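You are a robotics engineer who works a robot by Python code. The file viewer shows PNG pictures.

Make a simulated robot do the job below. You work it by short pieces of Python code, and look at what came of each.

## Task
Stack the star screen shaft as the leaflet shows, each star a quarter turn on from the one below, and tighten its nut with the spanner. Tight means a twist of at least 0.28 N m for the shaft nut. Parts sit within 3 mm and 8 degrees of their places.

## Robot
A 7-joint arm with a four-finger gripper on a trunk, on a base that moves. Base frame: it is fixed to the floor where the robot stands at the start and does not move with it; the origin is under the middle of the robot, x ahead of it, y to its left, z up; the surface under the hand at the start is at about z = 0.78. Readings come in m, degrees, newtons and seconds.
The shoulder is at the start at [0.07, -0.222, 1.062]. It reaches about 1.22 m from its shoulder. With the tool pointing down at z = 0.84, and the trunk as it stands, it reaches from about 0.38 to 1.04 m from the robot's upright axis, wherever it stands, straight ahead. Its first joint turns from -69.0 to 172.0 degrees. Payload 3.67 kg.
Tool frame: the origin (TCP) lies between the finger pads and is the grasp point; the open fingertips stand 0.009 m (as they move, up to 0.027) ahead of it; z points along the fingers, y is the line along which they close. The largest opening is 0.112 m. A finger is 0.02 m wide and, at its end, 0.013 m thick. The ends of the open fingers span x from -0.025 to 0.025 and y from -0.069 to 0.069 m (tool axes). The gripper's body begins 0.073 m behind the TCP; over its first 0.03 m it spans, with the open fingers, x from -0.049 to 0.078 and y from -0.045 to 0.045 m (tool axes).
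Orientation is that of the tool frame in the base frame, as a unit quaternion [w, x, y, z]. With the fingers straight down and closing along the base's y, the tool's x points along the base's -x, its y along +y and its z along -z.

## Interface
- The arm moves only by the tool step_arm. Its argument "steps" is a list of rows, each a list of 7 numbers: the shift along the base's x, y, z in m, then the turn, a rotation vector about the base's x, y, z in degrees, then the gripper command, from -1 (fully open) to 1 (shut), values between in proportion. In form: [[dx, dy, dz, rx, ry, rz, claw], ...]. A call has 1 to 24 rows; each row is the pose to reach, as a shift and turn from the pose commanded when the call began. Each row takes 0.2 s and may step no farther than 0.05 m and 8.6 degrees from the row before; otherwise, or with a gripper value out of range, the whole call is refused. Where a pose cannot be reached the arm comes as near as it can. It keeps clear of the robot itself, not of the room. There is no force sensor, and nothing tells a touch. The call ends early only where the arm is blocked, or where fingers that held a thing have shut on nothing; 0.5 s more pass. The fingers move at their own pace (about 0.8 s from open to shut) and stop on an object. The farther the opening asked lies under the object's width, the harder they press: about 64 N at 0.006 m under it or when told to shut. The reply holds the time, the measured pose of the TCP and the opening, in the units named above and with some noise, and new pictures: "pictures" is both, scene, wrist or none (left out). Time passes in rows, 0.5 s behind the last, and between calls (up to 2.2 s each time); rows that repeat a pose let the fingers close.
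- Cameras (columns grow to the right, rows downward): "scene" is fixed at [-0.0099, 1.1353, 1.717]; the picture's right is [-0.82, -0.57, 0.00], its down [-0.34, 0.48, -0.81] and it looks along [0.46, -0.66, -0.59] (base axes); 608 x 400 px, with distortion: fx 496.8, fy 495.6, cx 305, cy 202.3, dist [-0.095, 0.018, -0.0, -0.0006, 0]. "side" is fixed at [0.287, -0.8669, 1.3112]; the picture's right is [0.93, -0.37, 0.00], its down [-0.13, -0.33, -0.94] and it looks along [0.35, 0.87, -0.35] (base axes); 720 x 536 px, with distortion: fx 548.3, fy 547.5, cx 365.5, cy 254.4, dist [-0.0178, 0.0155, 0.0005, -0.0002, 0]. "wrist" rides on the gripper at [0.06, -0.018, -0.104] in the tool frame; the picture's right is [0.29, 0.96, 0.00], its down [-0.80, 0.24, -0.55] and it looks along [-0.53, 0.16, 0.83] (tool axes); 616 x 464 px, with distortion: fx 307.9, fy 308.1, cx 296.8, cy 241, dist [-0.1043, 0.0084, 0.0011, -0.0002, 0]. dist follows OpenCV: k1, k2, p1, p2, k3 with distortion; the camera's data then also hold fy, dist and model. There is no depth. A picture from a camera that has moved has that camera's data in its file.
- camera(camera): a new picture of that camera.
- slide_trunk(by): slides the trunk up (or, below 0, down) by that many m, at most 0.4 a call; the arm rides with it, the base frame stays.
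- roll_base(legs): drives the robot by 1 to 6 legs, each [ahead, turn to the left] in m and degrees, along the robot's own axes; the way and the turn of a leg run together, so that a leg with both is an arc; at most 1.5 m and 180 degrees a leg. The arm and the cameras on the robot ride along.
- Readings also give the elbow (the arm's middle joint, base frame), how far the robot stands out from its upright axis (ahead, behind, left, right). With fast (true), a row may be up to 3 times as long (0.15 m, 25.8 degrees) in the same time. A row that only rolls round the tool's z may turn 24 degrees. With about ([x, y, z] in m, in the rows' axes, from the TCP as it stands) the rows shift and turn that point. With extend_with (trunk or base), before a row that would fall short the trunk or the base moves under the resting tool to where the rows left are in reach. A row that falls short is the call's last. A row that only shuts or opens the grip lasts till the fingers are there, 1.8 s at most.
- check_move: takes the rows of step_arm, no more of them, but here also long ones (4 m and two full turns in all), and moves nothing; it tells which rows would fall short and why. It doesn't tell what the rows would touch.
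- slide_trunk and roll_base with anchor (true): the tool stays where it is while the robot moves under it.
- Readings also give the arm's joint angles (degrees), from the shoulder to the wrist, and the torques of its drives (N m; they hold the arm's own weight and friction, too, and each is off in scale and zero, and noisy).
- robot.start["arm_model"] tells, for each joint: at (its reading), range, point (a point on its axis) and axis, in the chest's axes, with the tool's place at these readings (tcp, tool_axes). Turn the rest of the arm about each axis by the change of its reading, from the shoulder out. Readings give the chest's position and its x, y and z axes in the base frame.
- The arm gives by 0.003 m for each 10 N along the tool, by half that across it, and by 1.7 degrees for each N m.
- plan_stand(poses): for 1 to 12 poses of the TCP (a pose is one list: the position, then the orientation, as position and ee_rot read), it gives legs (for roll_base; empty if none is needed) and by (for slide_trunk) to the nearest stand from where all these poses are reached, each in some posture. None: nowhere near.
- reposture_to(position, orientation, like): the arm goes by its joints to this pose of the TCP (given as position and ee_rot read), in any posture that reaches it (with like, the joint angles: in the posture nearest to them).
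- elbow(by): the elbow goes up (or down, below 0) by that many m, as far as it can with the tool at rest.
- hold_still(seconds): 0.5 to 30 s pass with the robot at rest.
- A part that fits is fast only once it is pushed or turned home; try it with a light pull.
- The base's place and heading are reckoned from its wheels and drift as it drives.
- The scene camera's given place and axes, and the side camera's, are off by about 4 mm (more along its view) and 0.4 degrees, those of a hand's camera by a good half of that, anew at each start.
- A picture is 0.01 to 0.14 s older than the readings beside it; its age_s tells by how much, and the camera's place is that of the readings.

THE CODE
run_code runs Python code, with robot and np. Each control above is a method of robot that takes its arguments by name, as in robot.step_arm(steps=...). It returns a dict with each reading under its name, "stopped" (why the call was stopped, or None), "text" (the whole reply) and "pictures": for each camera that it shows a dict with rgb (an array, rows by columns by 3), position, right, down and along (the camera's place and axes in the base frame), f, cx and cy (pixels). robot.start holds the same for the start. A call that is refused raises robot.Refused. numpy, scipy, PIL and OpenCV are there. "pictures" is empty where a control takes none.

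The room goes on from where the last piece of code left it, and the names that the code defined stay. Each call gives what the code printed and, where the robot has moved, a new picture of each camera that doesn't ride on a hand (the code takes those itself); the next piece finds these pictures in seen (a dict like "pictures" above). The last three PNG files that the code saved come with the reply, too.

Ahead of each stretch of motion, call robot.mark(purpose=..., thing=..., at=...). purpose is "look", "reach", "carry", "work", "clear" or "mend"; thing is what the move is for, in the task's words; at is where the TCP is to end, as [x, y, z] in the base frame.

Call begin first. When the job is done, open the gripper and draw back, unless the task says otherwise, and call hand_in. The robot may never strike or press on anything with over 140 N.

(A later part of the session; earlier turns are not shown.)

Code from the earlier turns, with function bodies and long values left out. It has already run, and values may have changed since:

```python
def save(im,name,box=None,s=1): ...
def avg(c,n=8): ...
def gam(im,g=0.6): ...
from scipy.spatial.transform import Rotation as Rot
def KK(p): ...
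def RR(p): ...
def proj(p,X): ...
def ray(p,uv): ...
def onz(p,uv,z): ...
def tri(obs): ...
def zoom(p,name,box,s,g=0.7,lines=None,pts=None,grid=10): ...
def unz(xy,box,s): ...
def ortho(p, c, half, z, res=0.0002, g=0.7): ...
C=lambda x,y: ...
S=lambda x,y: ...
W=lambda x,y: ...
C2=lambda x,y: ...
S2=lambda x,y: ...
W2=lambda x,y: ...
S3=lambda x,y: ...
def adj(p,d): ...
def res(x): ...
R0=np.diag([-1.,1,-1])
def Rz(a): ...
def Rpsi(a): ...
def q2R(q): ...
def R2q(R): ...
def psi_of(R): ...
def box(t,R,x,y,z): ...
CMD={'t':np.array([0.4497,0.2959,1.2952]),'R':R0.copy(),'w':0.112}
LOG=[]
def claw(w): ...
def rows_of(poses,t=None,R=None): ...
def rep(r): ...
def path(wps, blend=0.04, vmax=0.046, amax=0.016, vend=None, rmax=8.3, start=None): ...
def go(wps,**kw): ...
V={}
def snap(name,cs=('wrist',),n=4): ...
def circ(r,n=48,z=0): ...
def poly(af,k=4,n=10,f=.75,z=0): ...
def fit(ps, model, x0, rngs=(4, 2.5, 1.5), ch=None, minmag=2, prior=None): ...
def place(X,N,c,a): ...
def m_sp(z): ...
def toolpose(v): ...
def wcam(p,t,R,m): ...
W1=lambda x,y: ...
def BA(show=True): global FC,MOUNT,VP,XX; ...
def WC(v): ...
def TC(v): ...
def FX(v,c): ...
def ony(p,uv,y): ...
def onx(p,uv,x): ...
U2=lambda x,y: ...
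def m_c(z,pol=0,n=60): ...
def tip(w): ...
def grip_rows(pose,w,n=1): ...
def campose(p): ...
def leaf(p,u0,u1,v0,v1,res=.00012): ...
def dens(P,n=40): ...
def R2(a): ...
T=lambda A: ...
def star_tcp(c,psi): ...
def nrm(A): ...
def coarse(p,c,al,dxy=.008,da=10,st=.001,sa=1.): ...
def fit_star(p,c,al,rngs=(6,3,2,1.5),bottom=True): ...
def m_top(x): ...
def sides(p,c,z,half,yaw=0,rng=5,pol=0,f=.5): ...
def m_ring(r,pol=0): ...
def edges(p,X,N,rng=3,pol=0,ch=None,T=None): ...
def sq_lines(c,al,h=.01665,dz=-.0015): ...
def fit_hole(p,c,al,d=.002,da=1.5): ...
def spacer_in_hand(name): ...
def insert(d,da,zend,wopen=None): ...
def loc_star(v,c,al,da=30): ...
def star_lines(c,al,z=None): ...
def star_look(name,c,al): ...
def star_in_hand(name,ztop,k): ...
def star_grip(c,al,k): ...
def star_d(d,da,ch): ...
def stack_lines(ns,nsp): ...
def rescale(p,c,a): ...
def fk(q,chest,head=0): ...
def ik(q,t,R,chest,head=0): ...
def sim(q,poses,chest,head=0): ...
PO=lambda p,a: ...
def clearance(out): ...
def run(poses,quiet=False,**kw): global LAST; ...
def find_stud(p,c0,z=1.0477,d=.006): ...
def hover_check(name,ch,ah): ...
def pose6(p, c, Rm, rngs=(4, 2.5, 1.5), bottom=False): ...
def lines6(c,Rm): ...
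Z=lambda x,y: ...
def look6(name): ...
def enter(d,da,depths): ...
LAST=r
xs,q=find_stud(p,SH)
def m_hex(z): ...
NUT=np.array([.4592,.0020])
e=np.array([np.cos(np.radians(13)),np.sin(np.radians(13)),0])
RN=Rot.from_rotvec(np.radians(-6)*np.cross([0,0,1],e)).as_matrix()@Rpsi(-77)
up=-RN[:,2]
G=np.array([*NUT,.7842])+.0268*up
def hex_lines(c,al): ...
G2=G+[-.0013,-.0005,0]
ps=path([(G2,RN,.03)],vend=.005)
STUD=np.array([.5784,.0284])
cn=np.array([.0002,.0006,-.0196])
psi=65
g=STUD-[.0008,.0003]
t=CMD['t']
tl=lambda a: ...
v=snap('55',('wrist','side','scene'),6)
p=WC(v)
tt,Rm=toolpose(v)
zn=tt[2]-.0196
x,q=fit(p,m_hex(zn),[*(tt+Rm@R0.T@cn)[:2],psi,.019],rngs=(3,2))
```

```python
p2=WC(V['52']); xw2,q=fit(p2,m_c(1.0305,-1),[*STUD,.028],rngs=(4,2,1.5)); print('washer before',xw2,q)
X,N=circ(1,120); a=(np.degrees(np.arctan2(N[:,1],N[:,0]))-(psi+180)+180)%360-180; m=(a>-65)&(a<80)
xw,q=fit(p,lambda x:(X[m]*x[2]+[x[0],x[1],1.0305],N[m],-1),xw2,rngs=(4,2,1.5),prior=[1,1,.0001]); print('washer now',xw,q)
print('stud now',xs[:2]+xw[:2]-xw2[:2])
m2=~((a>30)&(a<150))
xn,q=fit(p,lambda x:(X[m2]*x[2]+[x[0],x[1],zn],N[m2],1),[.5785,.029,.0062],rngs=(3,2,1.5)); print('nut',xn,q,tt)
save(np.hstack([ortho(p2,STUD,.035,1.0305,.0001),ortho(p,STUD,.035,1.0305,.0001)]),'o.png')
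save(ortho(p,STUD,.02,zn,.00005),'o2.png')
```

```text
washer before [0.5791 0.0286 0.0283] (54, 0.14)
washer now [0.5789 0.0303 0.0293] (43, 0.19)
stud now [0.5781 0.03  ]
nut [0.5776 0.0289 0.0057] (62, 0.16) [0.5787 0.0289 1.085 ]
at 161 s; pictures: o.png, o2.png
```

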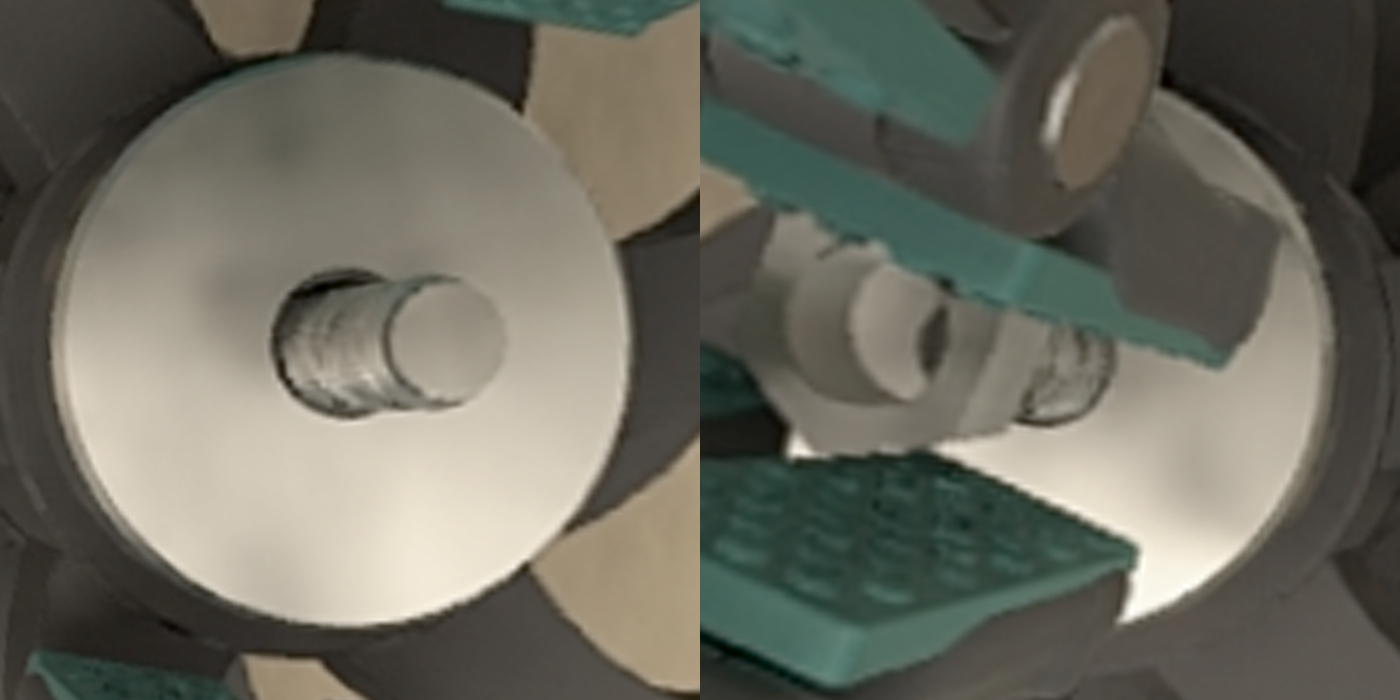

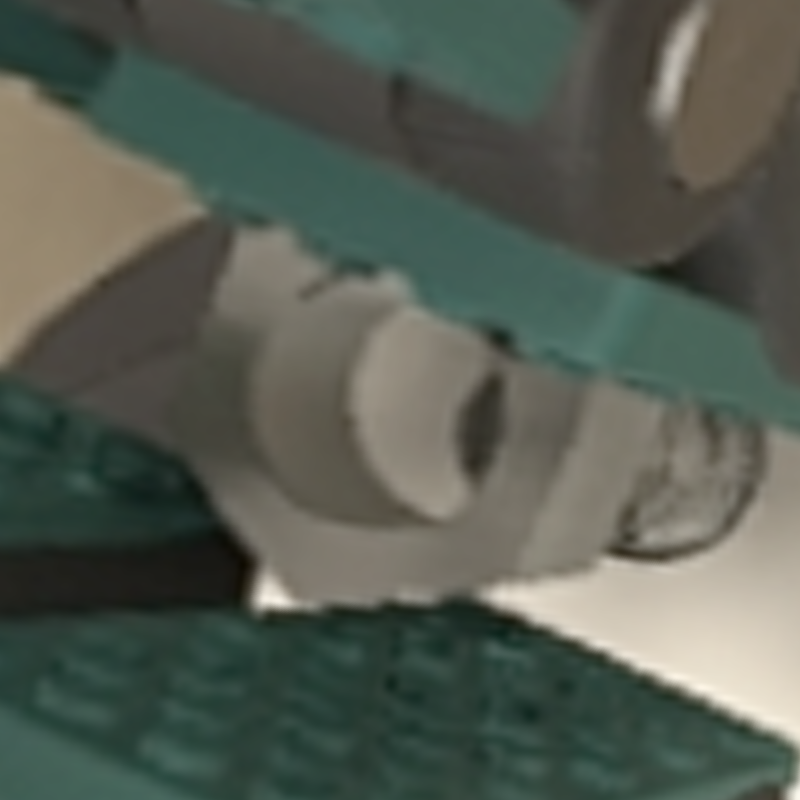

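```python
t=CMD['t']; r=run([(t+[-.0008,-.0008,-z],CMD['R'],CMD['w']) for z in(.001,.004,.007,.0095)])
def nut_view(name):
    v=snap(name,('wrist','side'),6); p=WC(v); tt,Rm=toolpose(v); print(tt,tt-CMD['t'])
    save(np.hstack([zoom(p,None,(255,135,345,225),8,grid=0),zoom(FX(v,'side'),None,(302,175,362,235),12,g=.6)]),'w.png'); return v
v=nut_view('56')
```

```text
t=162.1 pos [0.5773, 0.0293, 1.0756] err mm [0.5 2.  0.1] psi 64.93 rerr [ 0.    0.   -0.07] w 0.016 stop None
   q [112.2, 28.3, 74.9, 119.1, 105.3, 77.2, -158.5] tau [58.42, 1.55, 19.69, -2.96, -0.13, 0.55, -0.01] chest [-0.0004, -0.0012, 1.2217] elbow [0.513, -0.4396, 1.3931]
[0.5772 0.0283 1.075 ] [ 0.0004  0.001  -0.0005]
at 162 s; pictures: scene, side, w.png
```

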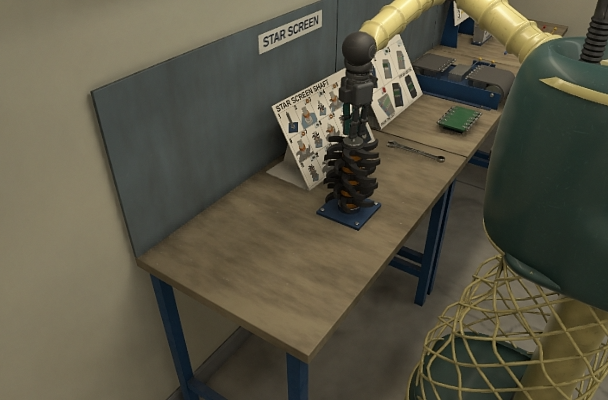

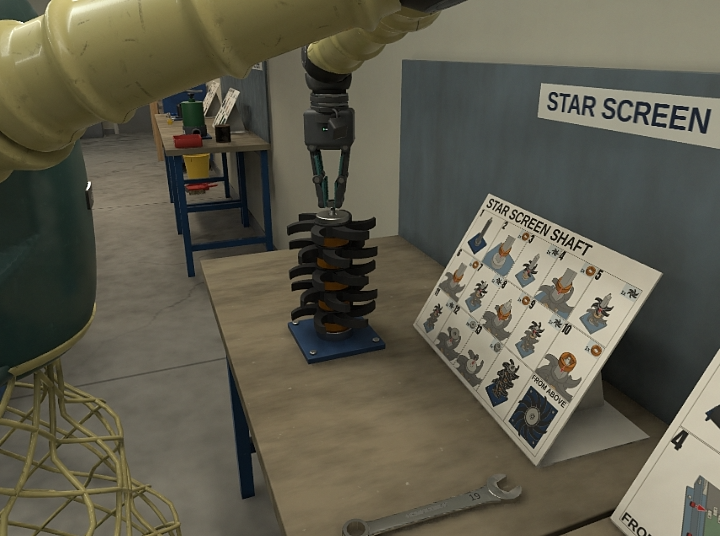

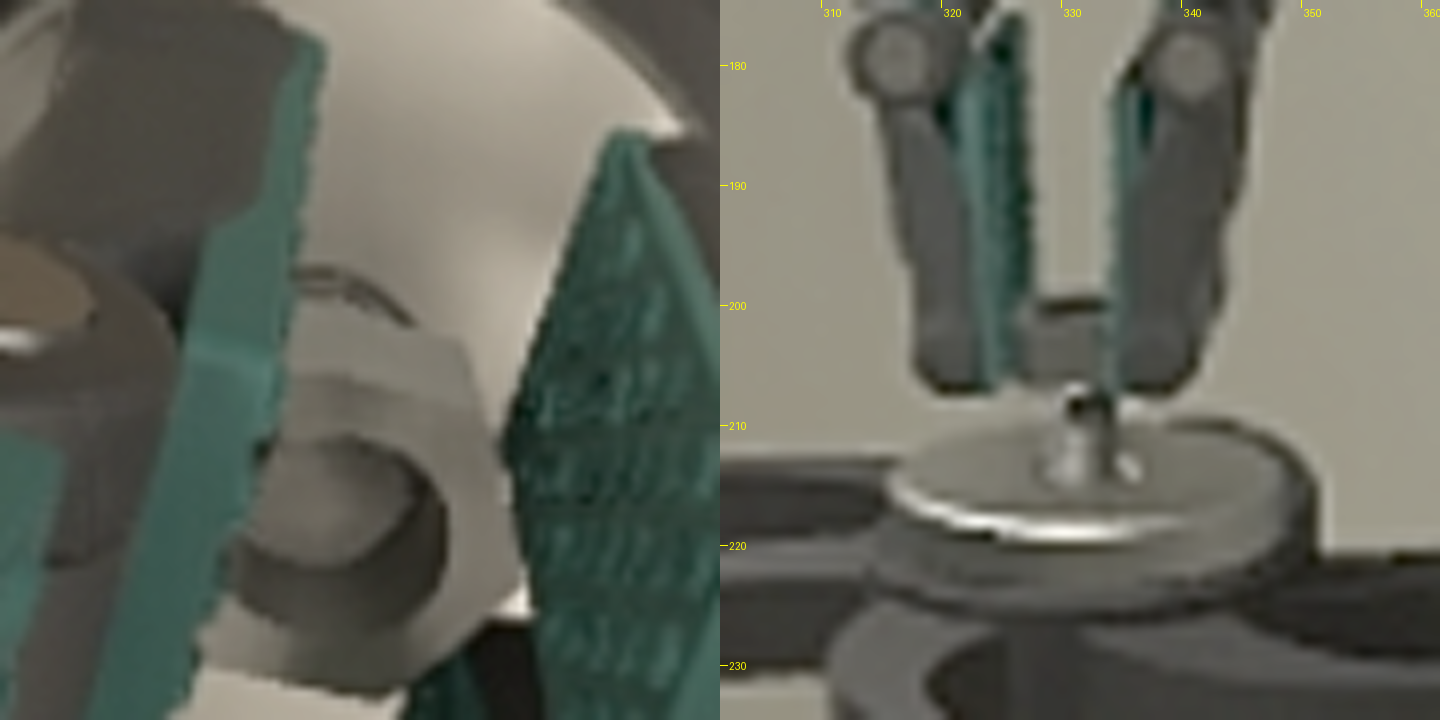

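```python
t=CMD['t']; r=run([(t+[.0008,-.0003,-z],CMD['R'],CMD['w']) for z in(.001,.0025,.004)])
v=nut_view('57')
```

```text
t=162.8 pos [0.5787, 0.0279, 1.0715] err mm [1.1 0.9 0. ] psi 64.93 rerr [ 0.1   0.06 -0.07] w 0.016 stop None
   q [112.0, 28.3, 74.7, 119.0, 105.1, 77.1, -158.6] tau [58.45, 3.42, 19.03, -4.96, -0.29, 0.58, 0.0] chest [-0.0005, -0.0014, 1.2217] elbow [0.5122, -0.4373, 1.3912]
[0.5783 0.0269 1.072 ] [ 0.0007 -0.0001  0.0005]
at 163 s; pictures: scene, side, w.png
```

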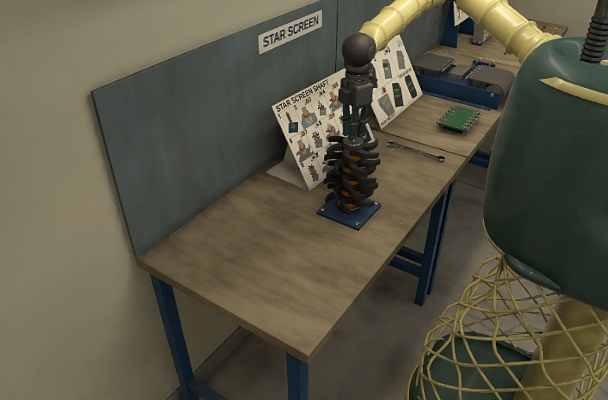

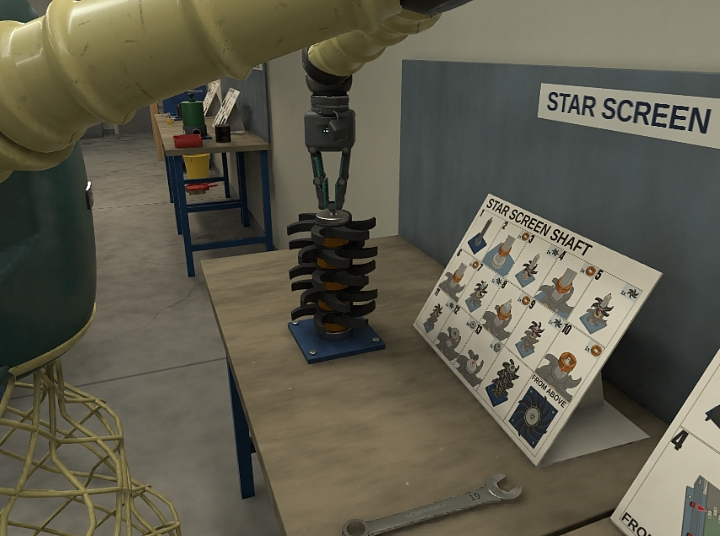

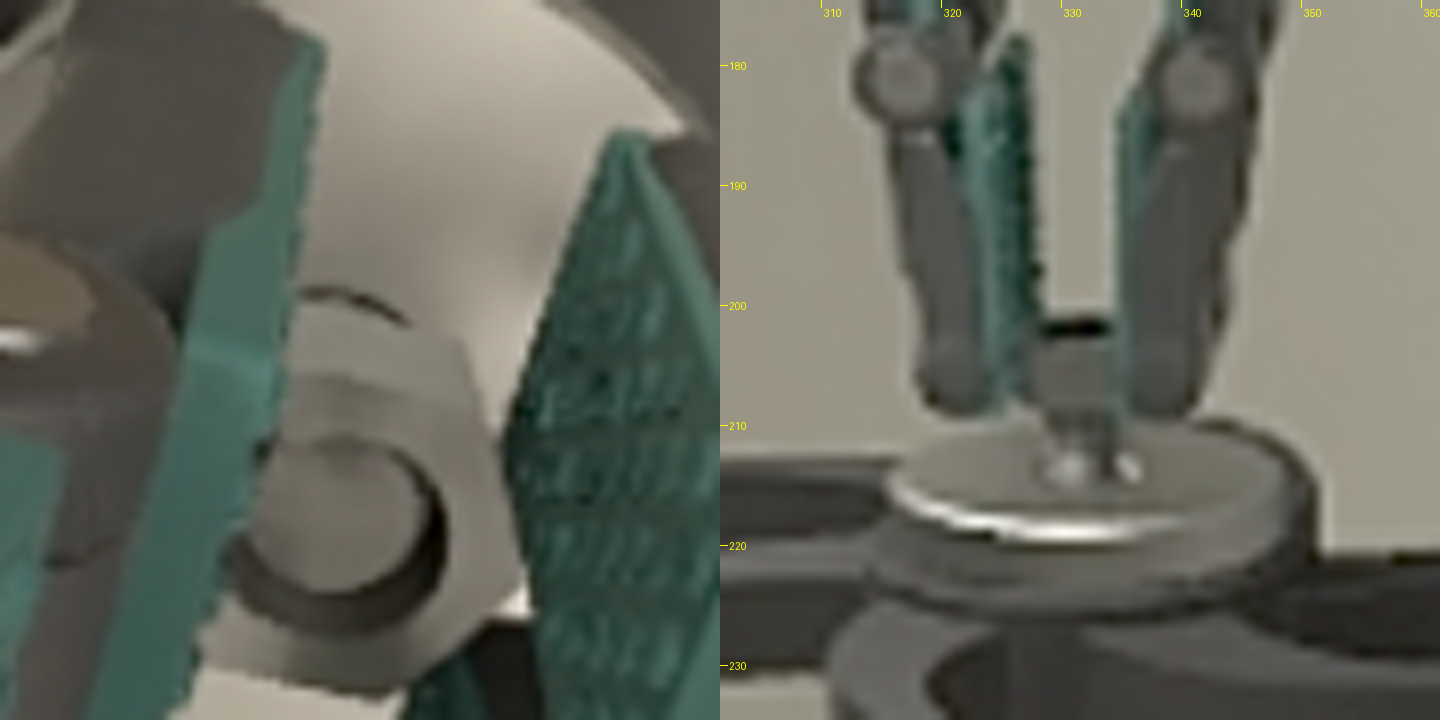

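```python
t=CMD['t']; r=run([(t+[0,.0002,-z],CMD['R'],CMD['w']) for z in(.002,.005,.0075)])
v=nut_view('58')
```

```text
t=163.7 pos [0.5791, 0.0281, 1.0646] err mm [1.5 0.9 0.6] psi 64.84 rerr [ 0.19  0.12 -0.16] w 0.016 stop None
   q [111.5, 28.2, 74.4, 119.0, 104.6, 76.7, -158.5] tau [53.5, 2.28, 13.42, -5.39, -0.8, 0.94, -0.04] chest [0.0005, -0.0004, 1.223] elbow [0.513, -0.4377, 1.3901]
[0.5788 0.0281 1.065 ] [0.0012 0.0009 0.001 ]
at 164 s; pictures: scene, side, w.png
```

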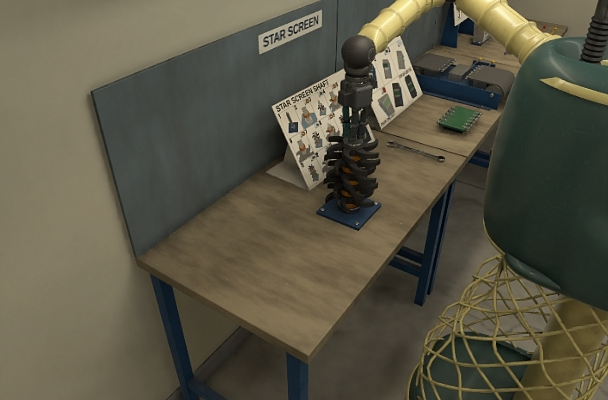

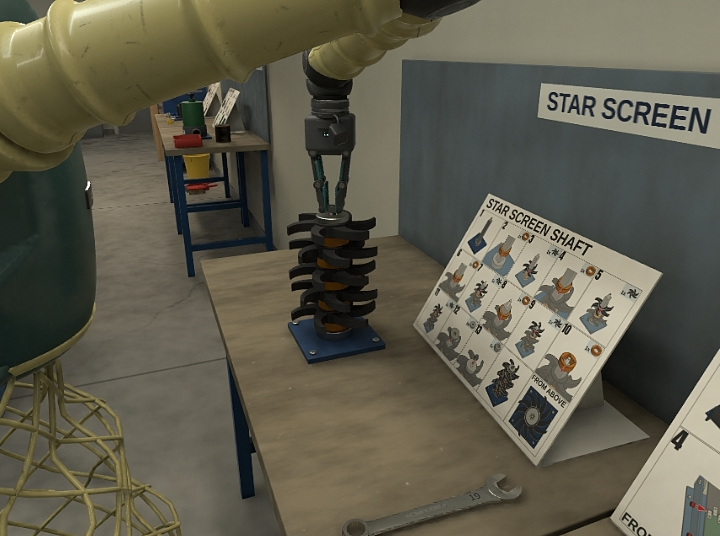

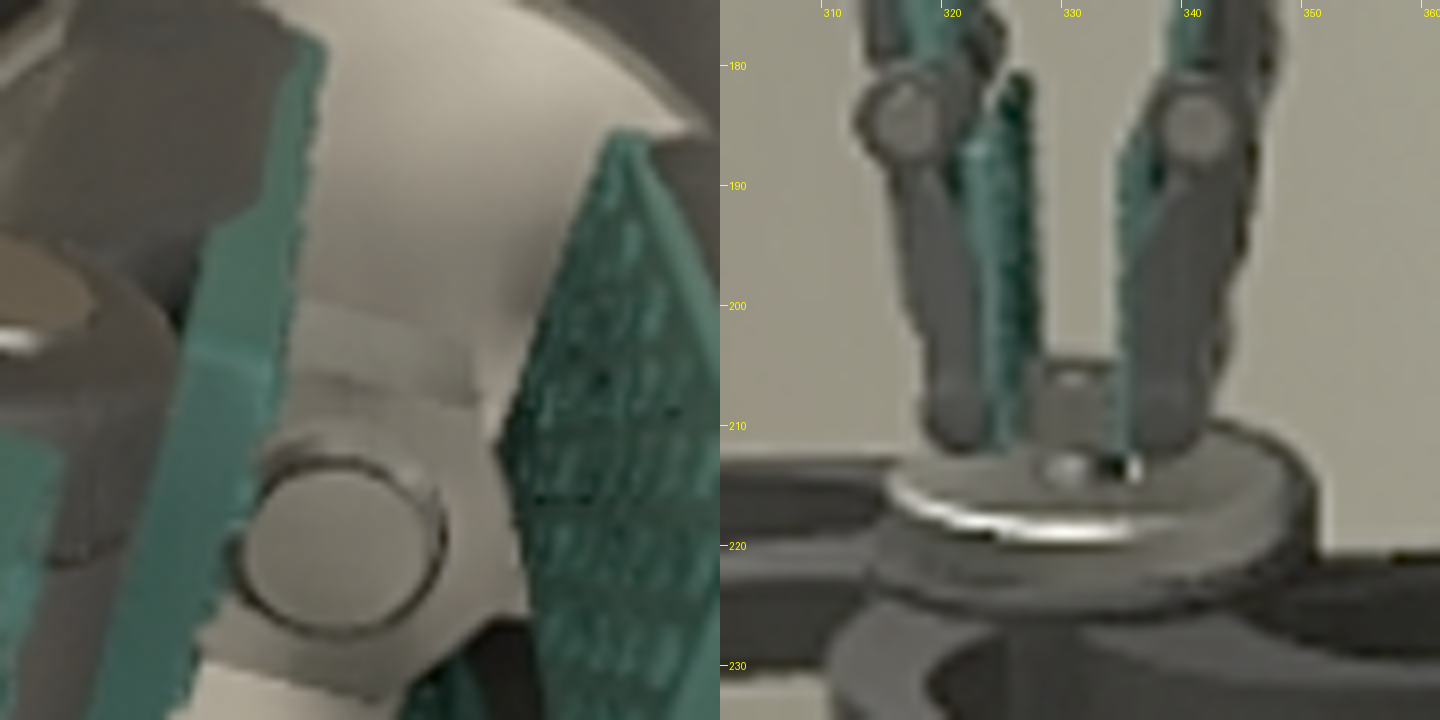

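```python
def roll(deg,dz=0,w=None,step=23.5,**kw):
    n=int(np.ceil(abs(deg)/step)); t=CMD['t']; R=CMD['R']
    return run([(t+[0,0,dz*(i+1)/n],Rz(deg*(i+1)/n)@R,CMD['w'] if w is None else w) for i in range(n)],**kw)
robot.mark(purpose='work',thing='shaft nut',at=list(CMD['t']))
try: r=roll(-140,-.0006)
except robot.Refused as ex_: print(ex_); r=roll(-140)
v=nut_view('59')
```

```text
t=165.4 pos [0.5792, 0.0289, 1.0651] err mm [1.6 1.7 1.7] psi -74.89 rerr [0.48 0.06 0.11] w 0.016 stop None
   q [123.3, 24.1, 61.5, 119.2, 112.0, 64.6, -22.8] tau [52.98, 4.46, 12.81, -4.16, -0.27, 1.07, 0.08] chest [0.0009, -0.0002, 1.2227] elbow [0.4864, -0.4068, 1.4773]
[0.5789 0.0284 1.0646] [0.0013 0.0012 0.0012]
at 165 s; pictures: scene, side, w.png
```

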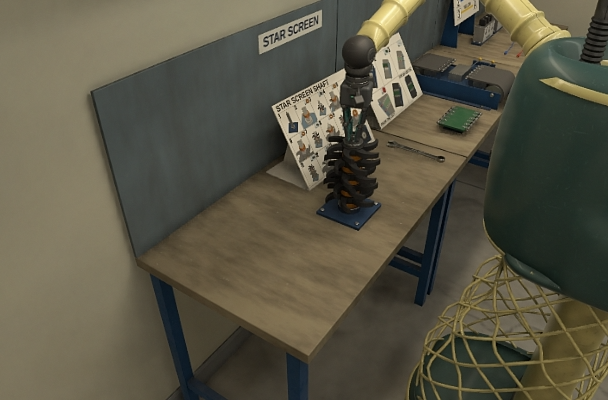

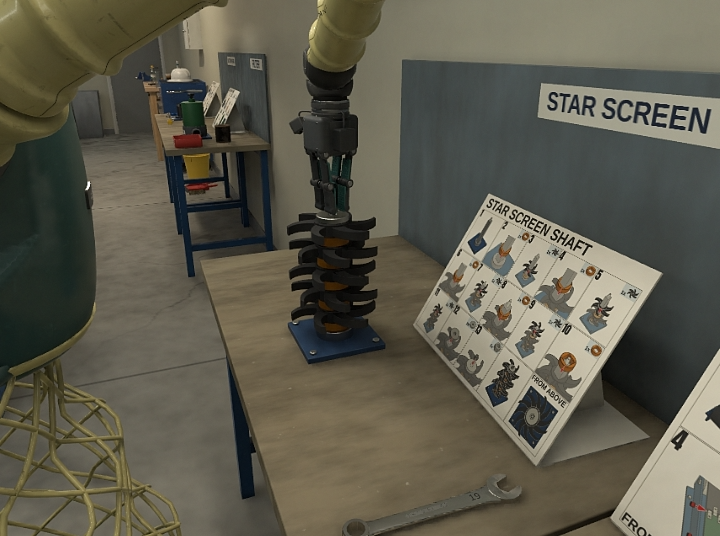

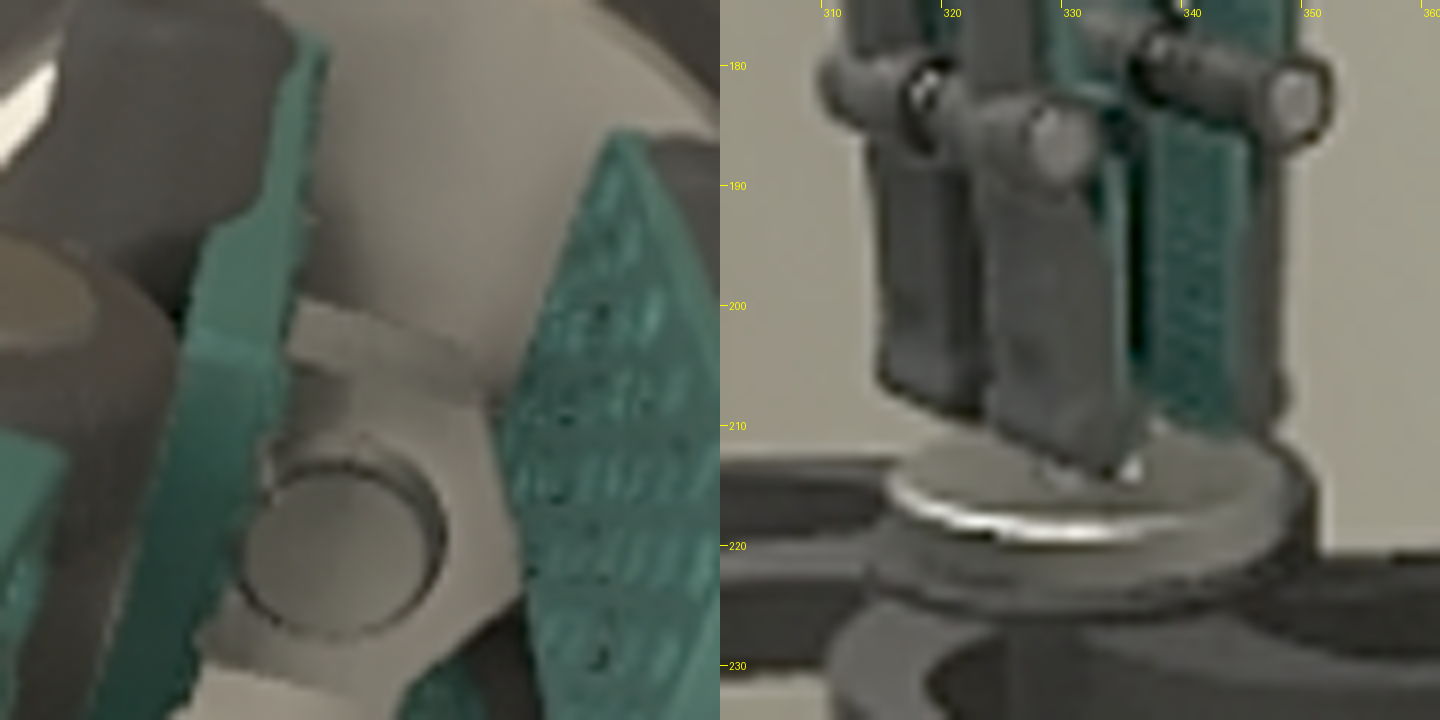

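```python
def stud_z(name):
    # height of the stud's top in the hand frame, from where it shows on the nut's axis
    p=TC(V[name]); x,q=find_stud(p,[.001,.0007],z=-.017,d=.003); P=np.array([x[0],x[1],-.017]); c=p['position']; A=np.array([.0005,.0005])
    dxy=(P-c)[:2]; s=((A-c[:2])@dxy)/(dxy@dxy); return round((c+s*(P-c))[2]*1e3,2),x,q
r=roll(-190,-.0006)
v=nut_view('60')
for n in('58','59','60'): print(stud_z(n))
```

```text
t=167.5 pos [0.5794, 0.0297, 1.0643] err mm [1.8 2.5 1.5] psi 95.43 rerr [-0.08 -0.08  0.43] w 0.016 stop None
   q [147.0, 2.2, 33.9, 119.2, 147.3, 38.1, 139.9] tau [46.35, 8.94, 3.86, -6.07, 0.14, 0.71, 0.01] chest [-0.0001, -0.0009, 1.2234] elbow [0.3768, -0.2238, 1.6428]
[0.5785 0.0285 1.0638] [0.0009 0.0013 0.001 ]
(np.float64(-18.6), array([-0.0003,  0.0004,  0.0049]), (60, 0.16))
(np.float64(-17.29), array([0.0003, 0.0007, 0.0051]), (60, 0.19))
(np.float64(-16.81), array([0.0006, 0.0006, 0.005 ]), (61, 0.11))
at 168 s; pictures: scene, side, w.png
```

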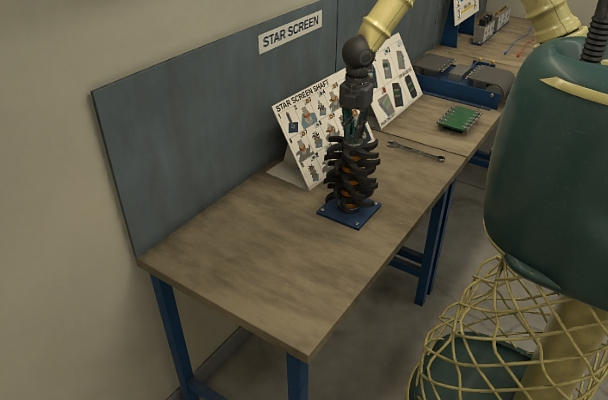

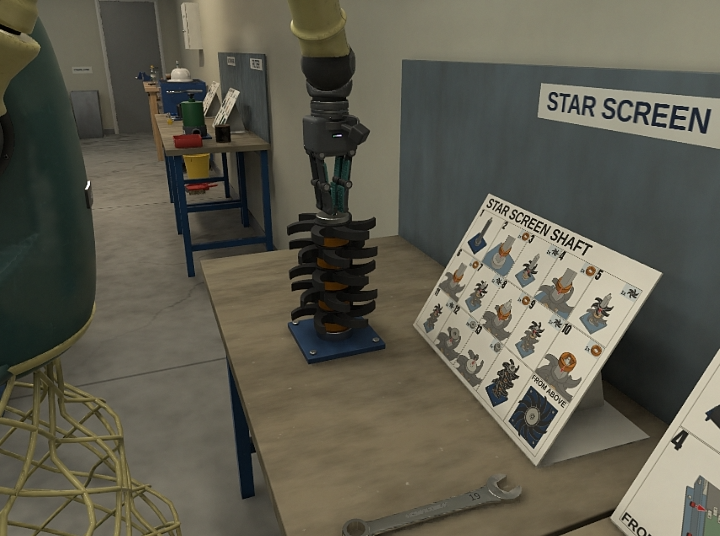

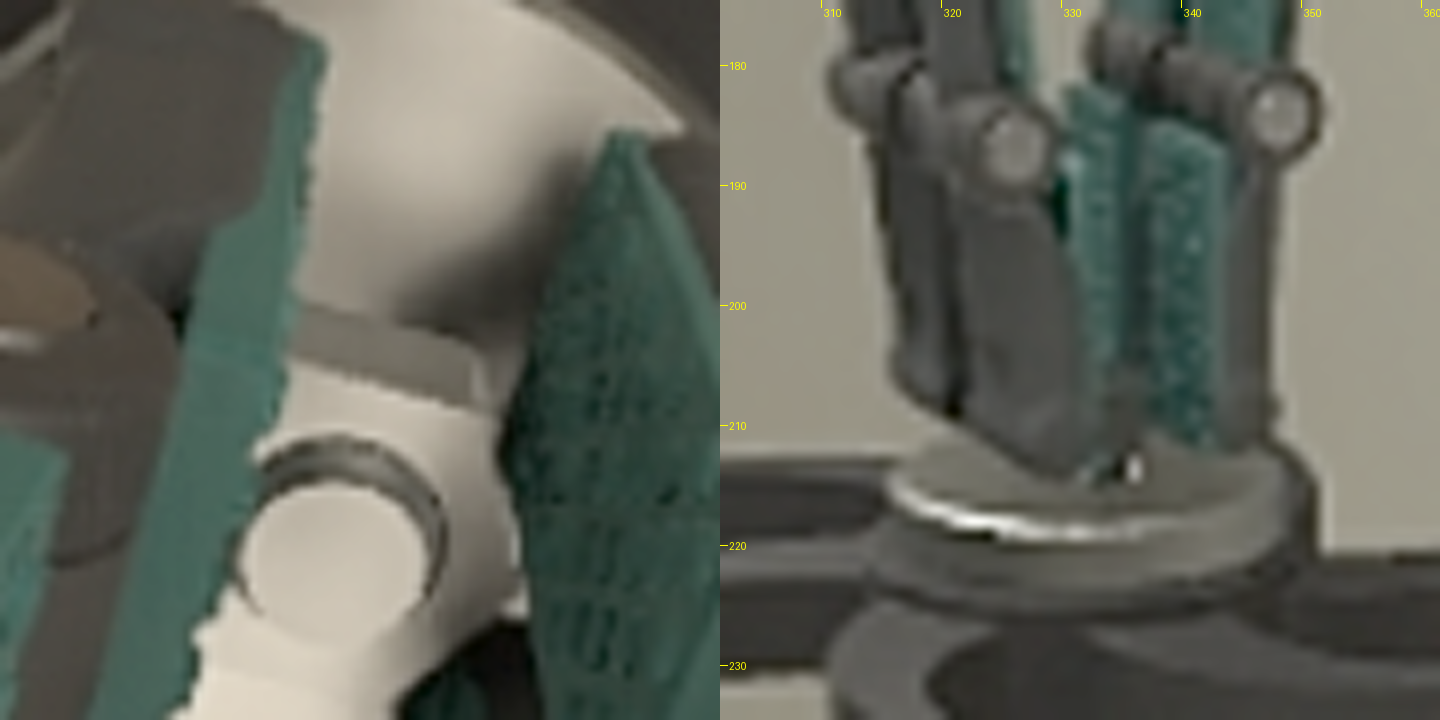

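```python
def roll_rows(t,R,deg,dz,w,step=23.5):
    n=int(np.ceil(abs(deg)/step)); return [(t+[0,0,dz*(i+1)/n],Rz(deg*(i+1)/n)@R,w) for i in range(n)]
def run2(poses,**kw):
    global LAST
    rows=rows_of(poses); tx=robot.check_move(steps=rows)['text']; assert 'every row' in tx,tx
    r=robot.step_arm(steps=rows,**kw); LAST=r
    CMD.update(t=np.array(poses[-1][0],float),R=poses[-1][1].copy(),w=poses[-1][2]); LOG.append((dict(CMD),r)); rep(r)
    if r['stopped'] or 'out of reach' in r['text']: print(r['text']); raise RuntimeError('stopped')
    return r
t=CMD['t']+[0,0,.0005]; R=CMD['R']
run2([(t,R,.029)]+roll_rows(t,R,300,0,.029))
v=nut_view('61')
```

```text
t=171.1 pos [0.5778, 0.0286, 1.0615] err mm [ 0.2  1.4 -1.8] psi 35.17 rerr [-0.21  0.29  0.17] w 0.0294 stop None
   q [112.1, 27.8, 73.3, 118.9, 104.9, 76.0, -129.0] tau [59.74, 2.17, 19.75, -3.2, 0.12, 0.37, 0.05] chest [0.0003, -0.0007, 1.2239] elbow [0.5159, -0.4367, 1.3937]
[0.5779 0.0274 1.0618] [ 0.0003  0.0002 -0.0015]
at 171 s; pictures: scene, side, w.png
```

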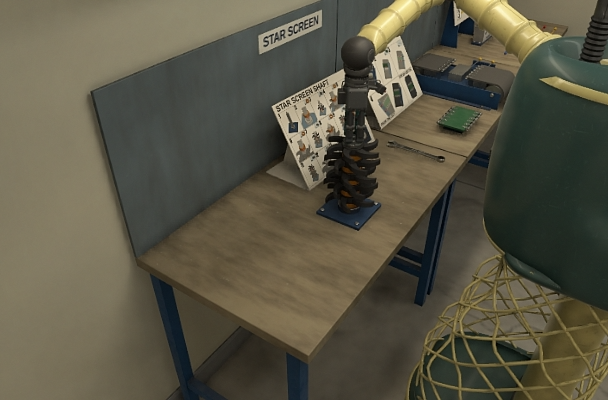

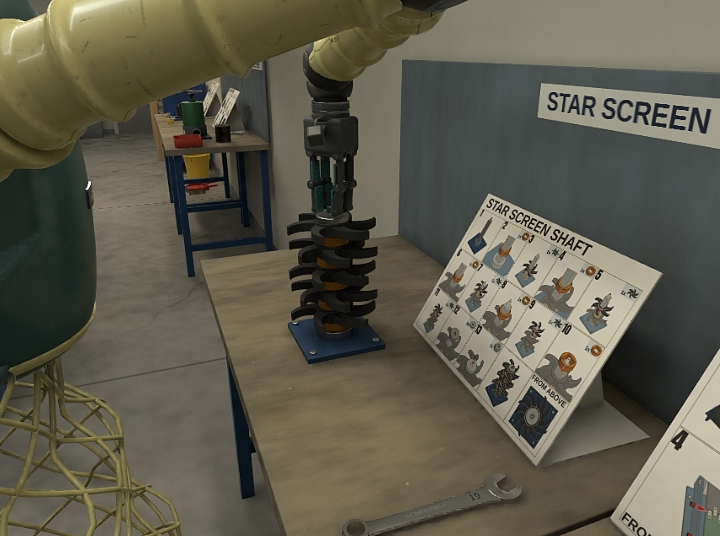

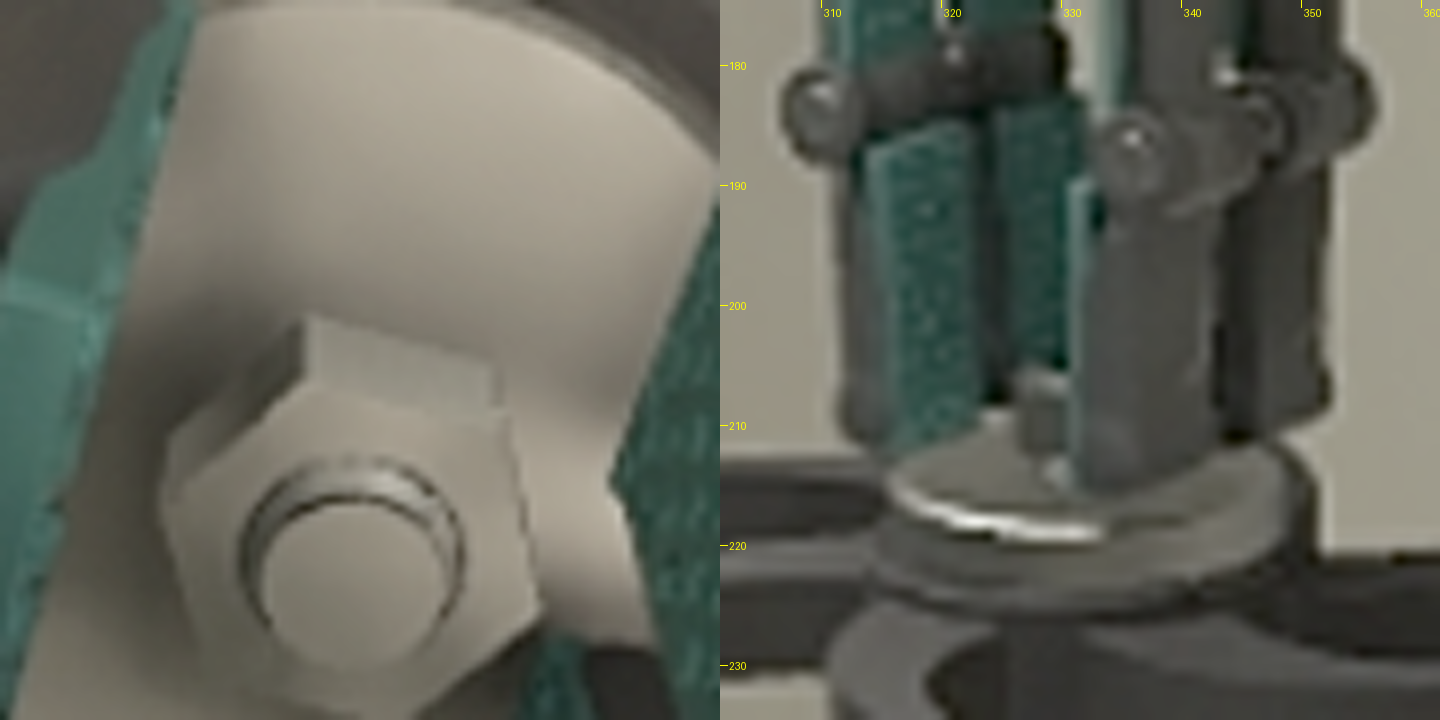

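```python
t=CMD['t']+[-.0002,.0004,.0005]; R=CMD['R']
run2([(t,R,.0125)]+roll_rows(t,R,-300,-.0014,.0125))
v=nut_view('62'); print(stud_z('62'))
t=CMD['t']; R=CMD['R']
run2([(t,R,.029)]+roll_rows(t,R,300,0,.029))
v=snap('63',('wrist','side','scene'),8)
def nut_state(name,al=None):
    v=V[name]; p=WC(v); xs,q=find_stud(p,STUD,d=.003)
    X,N=circ(.0063,72); m=(N@(p['position']-[*STUD,1.04]))>.02
    best=max(((np.abs(edges(p,X[m]+[xs[0],xs[1],z],N[m],.3,1)[2]).mean(),z) for z in np.arange(1.039,1.046,.0001)))
    print('stud',xs,q,'nut top',best)
    return p,xs,best[1]
ims=[]
for n in('61','63'):
    p,xs,zn=nut_state(n); ims.append(zoom(p,None,(262,160,337,235),9,grid=0,lines=hex_lines([xs[0],xs[1],zn],35)+hex_lines([xs[0],xs[1],zn-.01],35)+[m_c(1.0477)(xs)[0]]))
save(np.hstack(ims),'o.png')
save(np.hstack([zoom(FX(V[n],'side'),None,(315,195,350,230),20,g=.6) for n in('61','63')]),'s.png')
```

```text
t=174.5 pos [0.5789, 0.0288, 1.0611] err mm [ 1.5  1.2 -1.3] psi 94.94 rerr [-0.15 -0.17 -0.06] w 0.0159 stop None
   q [145.2, 4.5, 35.9, 119.2, 142.5, 39.7, 144.4] tau [52.39, 9.5, 5.94, -7.64, -0.11, 0.45, 0.03] chest [0.0002, 0.0012, 1.2223] elbow [0.3885, -0.2411, 1.6318]
[0.5784 0.0281 1.0613] [ 0.001   0.0005 -0.0011]
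(np.float64(-13.48), array([0.0023, 0.001 , 0.0052]), (63, 0.1))
t=178.0 pos [0.5763, 0.0274, 1.0612] err mm [-1.1 -0.2 -1.2] psi 35.28 rerr [-0.51  0.08  0.28] w 0.0291 stop None
   q [112.0, 27.9, 73.5, 119.2, 104.5, 76.3, -128.6] tau [58.77, 2.21, 18.87, -2.51, 0.13, 0.36, -0.01] chest [0.0005, -0.0008, 1.223] elbow [0.5153, -0.435, 1.3891]
stud [0.5771 0.0286 0.005 ] (59, 0.11) nut top (np.float64(23.356896226568132), np.float64(1.0442999999999993))
stud [0.578  0.0289 0.005 ] (62, 0.1) nut top (np.float64(11.340292234259362), np.float64(1.0424999999999995))
at 178 s; pictures: scene, side, w.png, o.png, s.png
```

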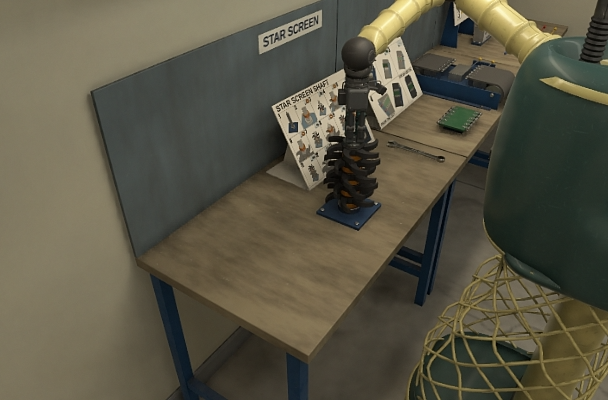

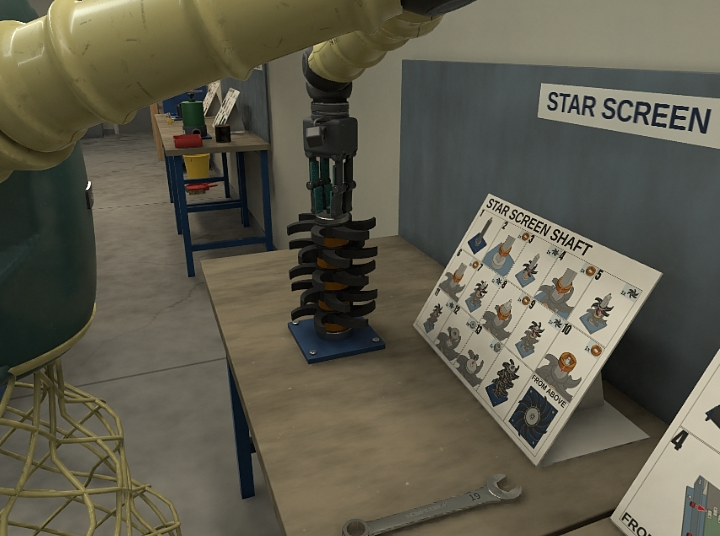

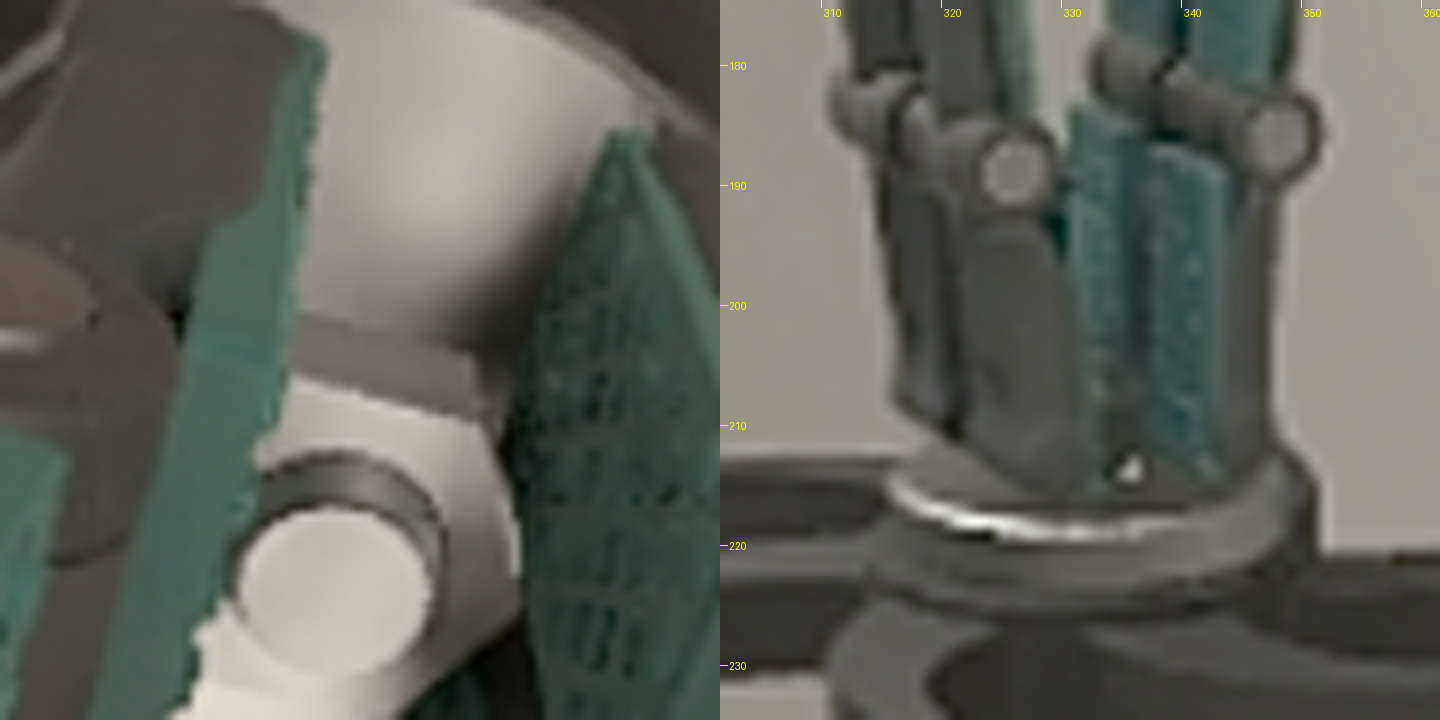

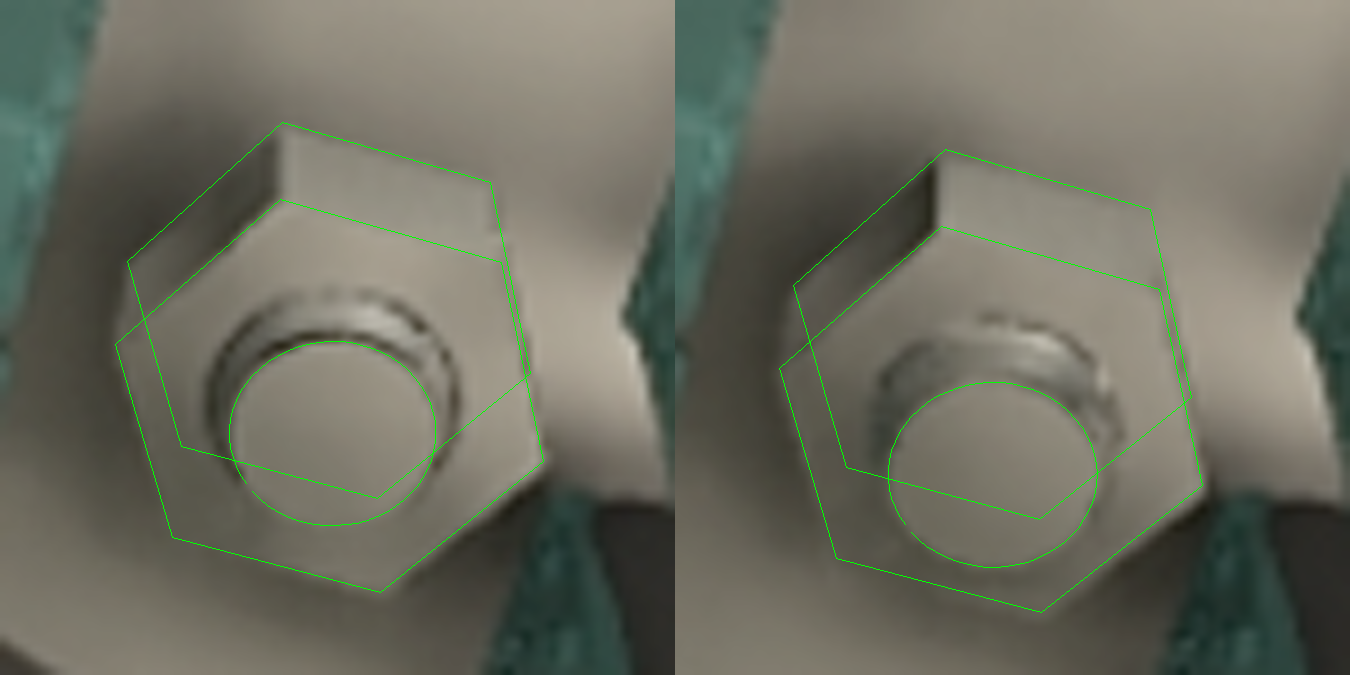

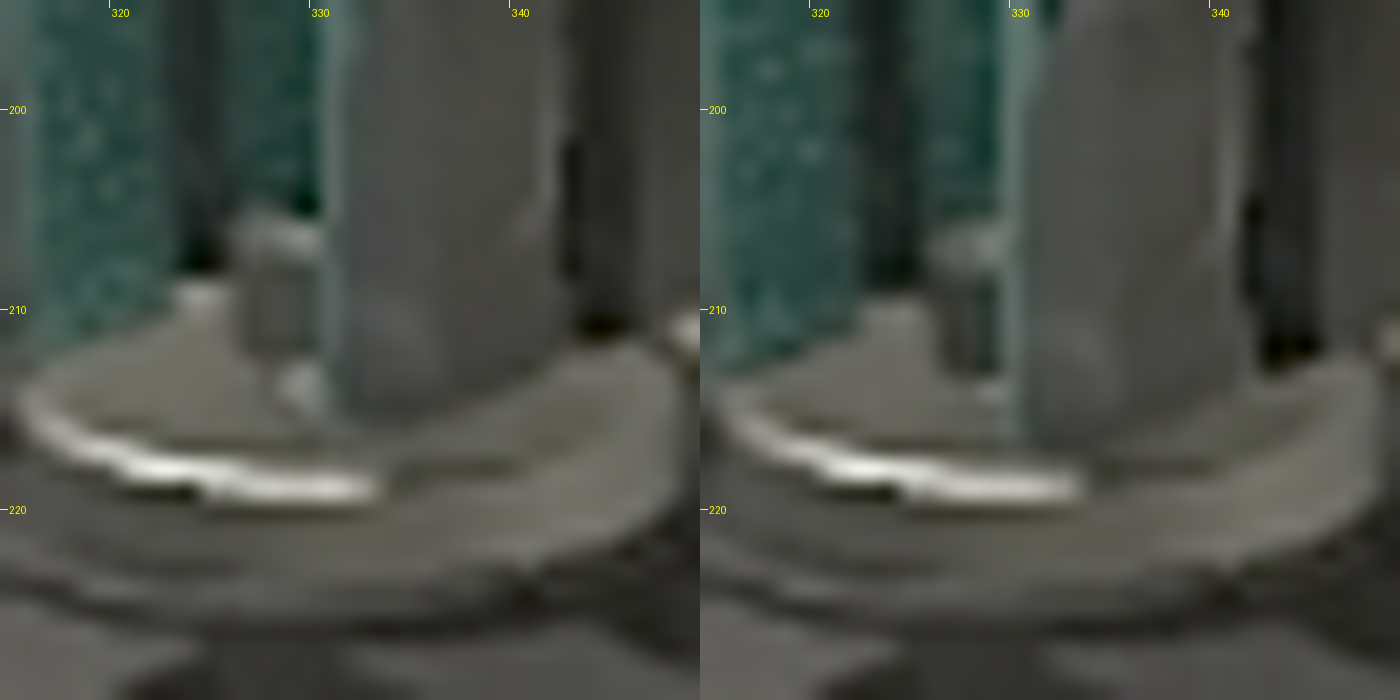

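```python
t=CMD['t']+[.0005,.0003,0]; R=CMD['R']
run2([(t,R,.0128)]+roll_rows(t,R,-143,-.0005,.0128))
v=nut_view('64'); print(stud_z('64'))
ps_=FX(v,'side')
save(np.hstack([zoom(FX(V[n],'side'),None,(319,198,344,223),20,g=.6) for n in('53','58','64')]),'s.png')
for n in('53','57','58','64'): print(n,V[n]['side']['rgb'][202:220,330:333].mean((1,2)).round())
```

```text
t=180.4 pos [0.5778, 0.03, 1.0614] err mm [-0.1  2.1 -0.5] psi -108.14 rerr [ 0.57 -0.01 -0.14] w 0.0161 stop None
   q [124.6, 23.3, 59.5, 119.3, 112.8, 62.6, 9.9] tau [58.67, 4.33, 15.77, -7.29, -0.64, 1.04, -0.07] chest [-0.0004, 0.0006, 1.2232] elbow [0.4823, -0.3966, 1.4866]
[0.5785 0.0288 1.0616] [ 0.0006  0.0009 -0.0003]
(np.float64(-13.58), array([0.0022, 0.001 , 0.0052]), (63, 0.12))
53 [103. 104.  99.  76. 157. 185. 114. 157. 159. 161. 158. 162. 158. 111.  75.  71. 136. 245.]
57 [  1.  38.  46.  43.  44.  44.  46.  31.  27.  44.  55.  93.  91.  69.  57.  48. 117. 232.]
58 [106. 107.  79.  31.  62.  49.  43.  44.  44.  44.  37.  81.  72.  58.  50.  41. 115. 233.]
64 [104. 105.  87.  48.  73.  96.  79.  27.  34.  34.  34.  33.  43.  35.  41.  27. 107. 229.]
at 180 s; pictures: scene, side, w.png, s.png
```

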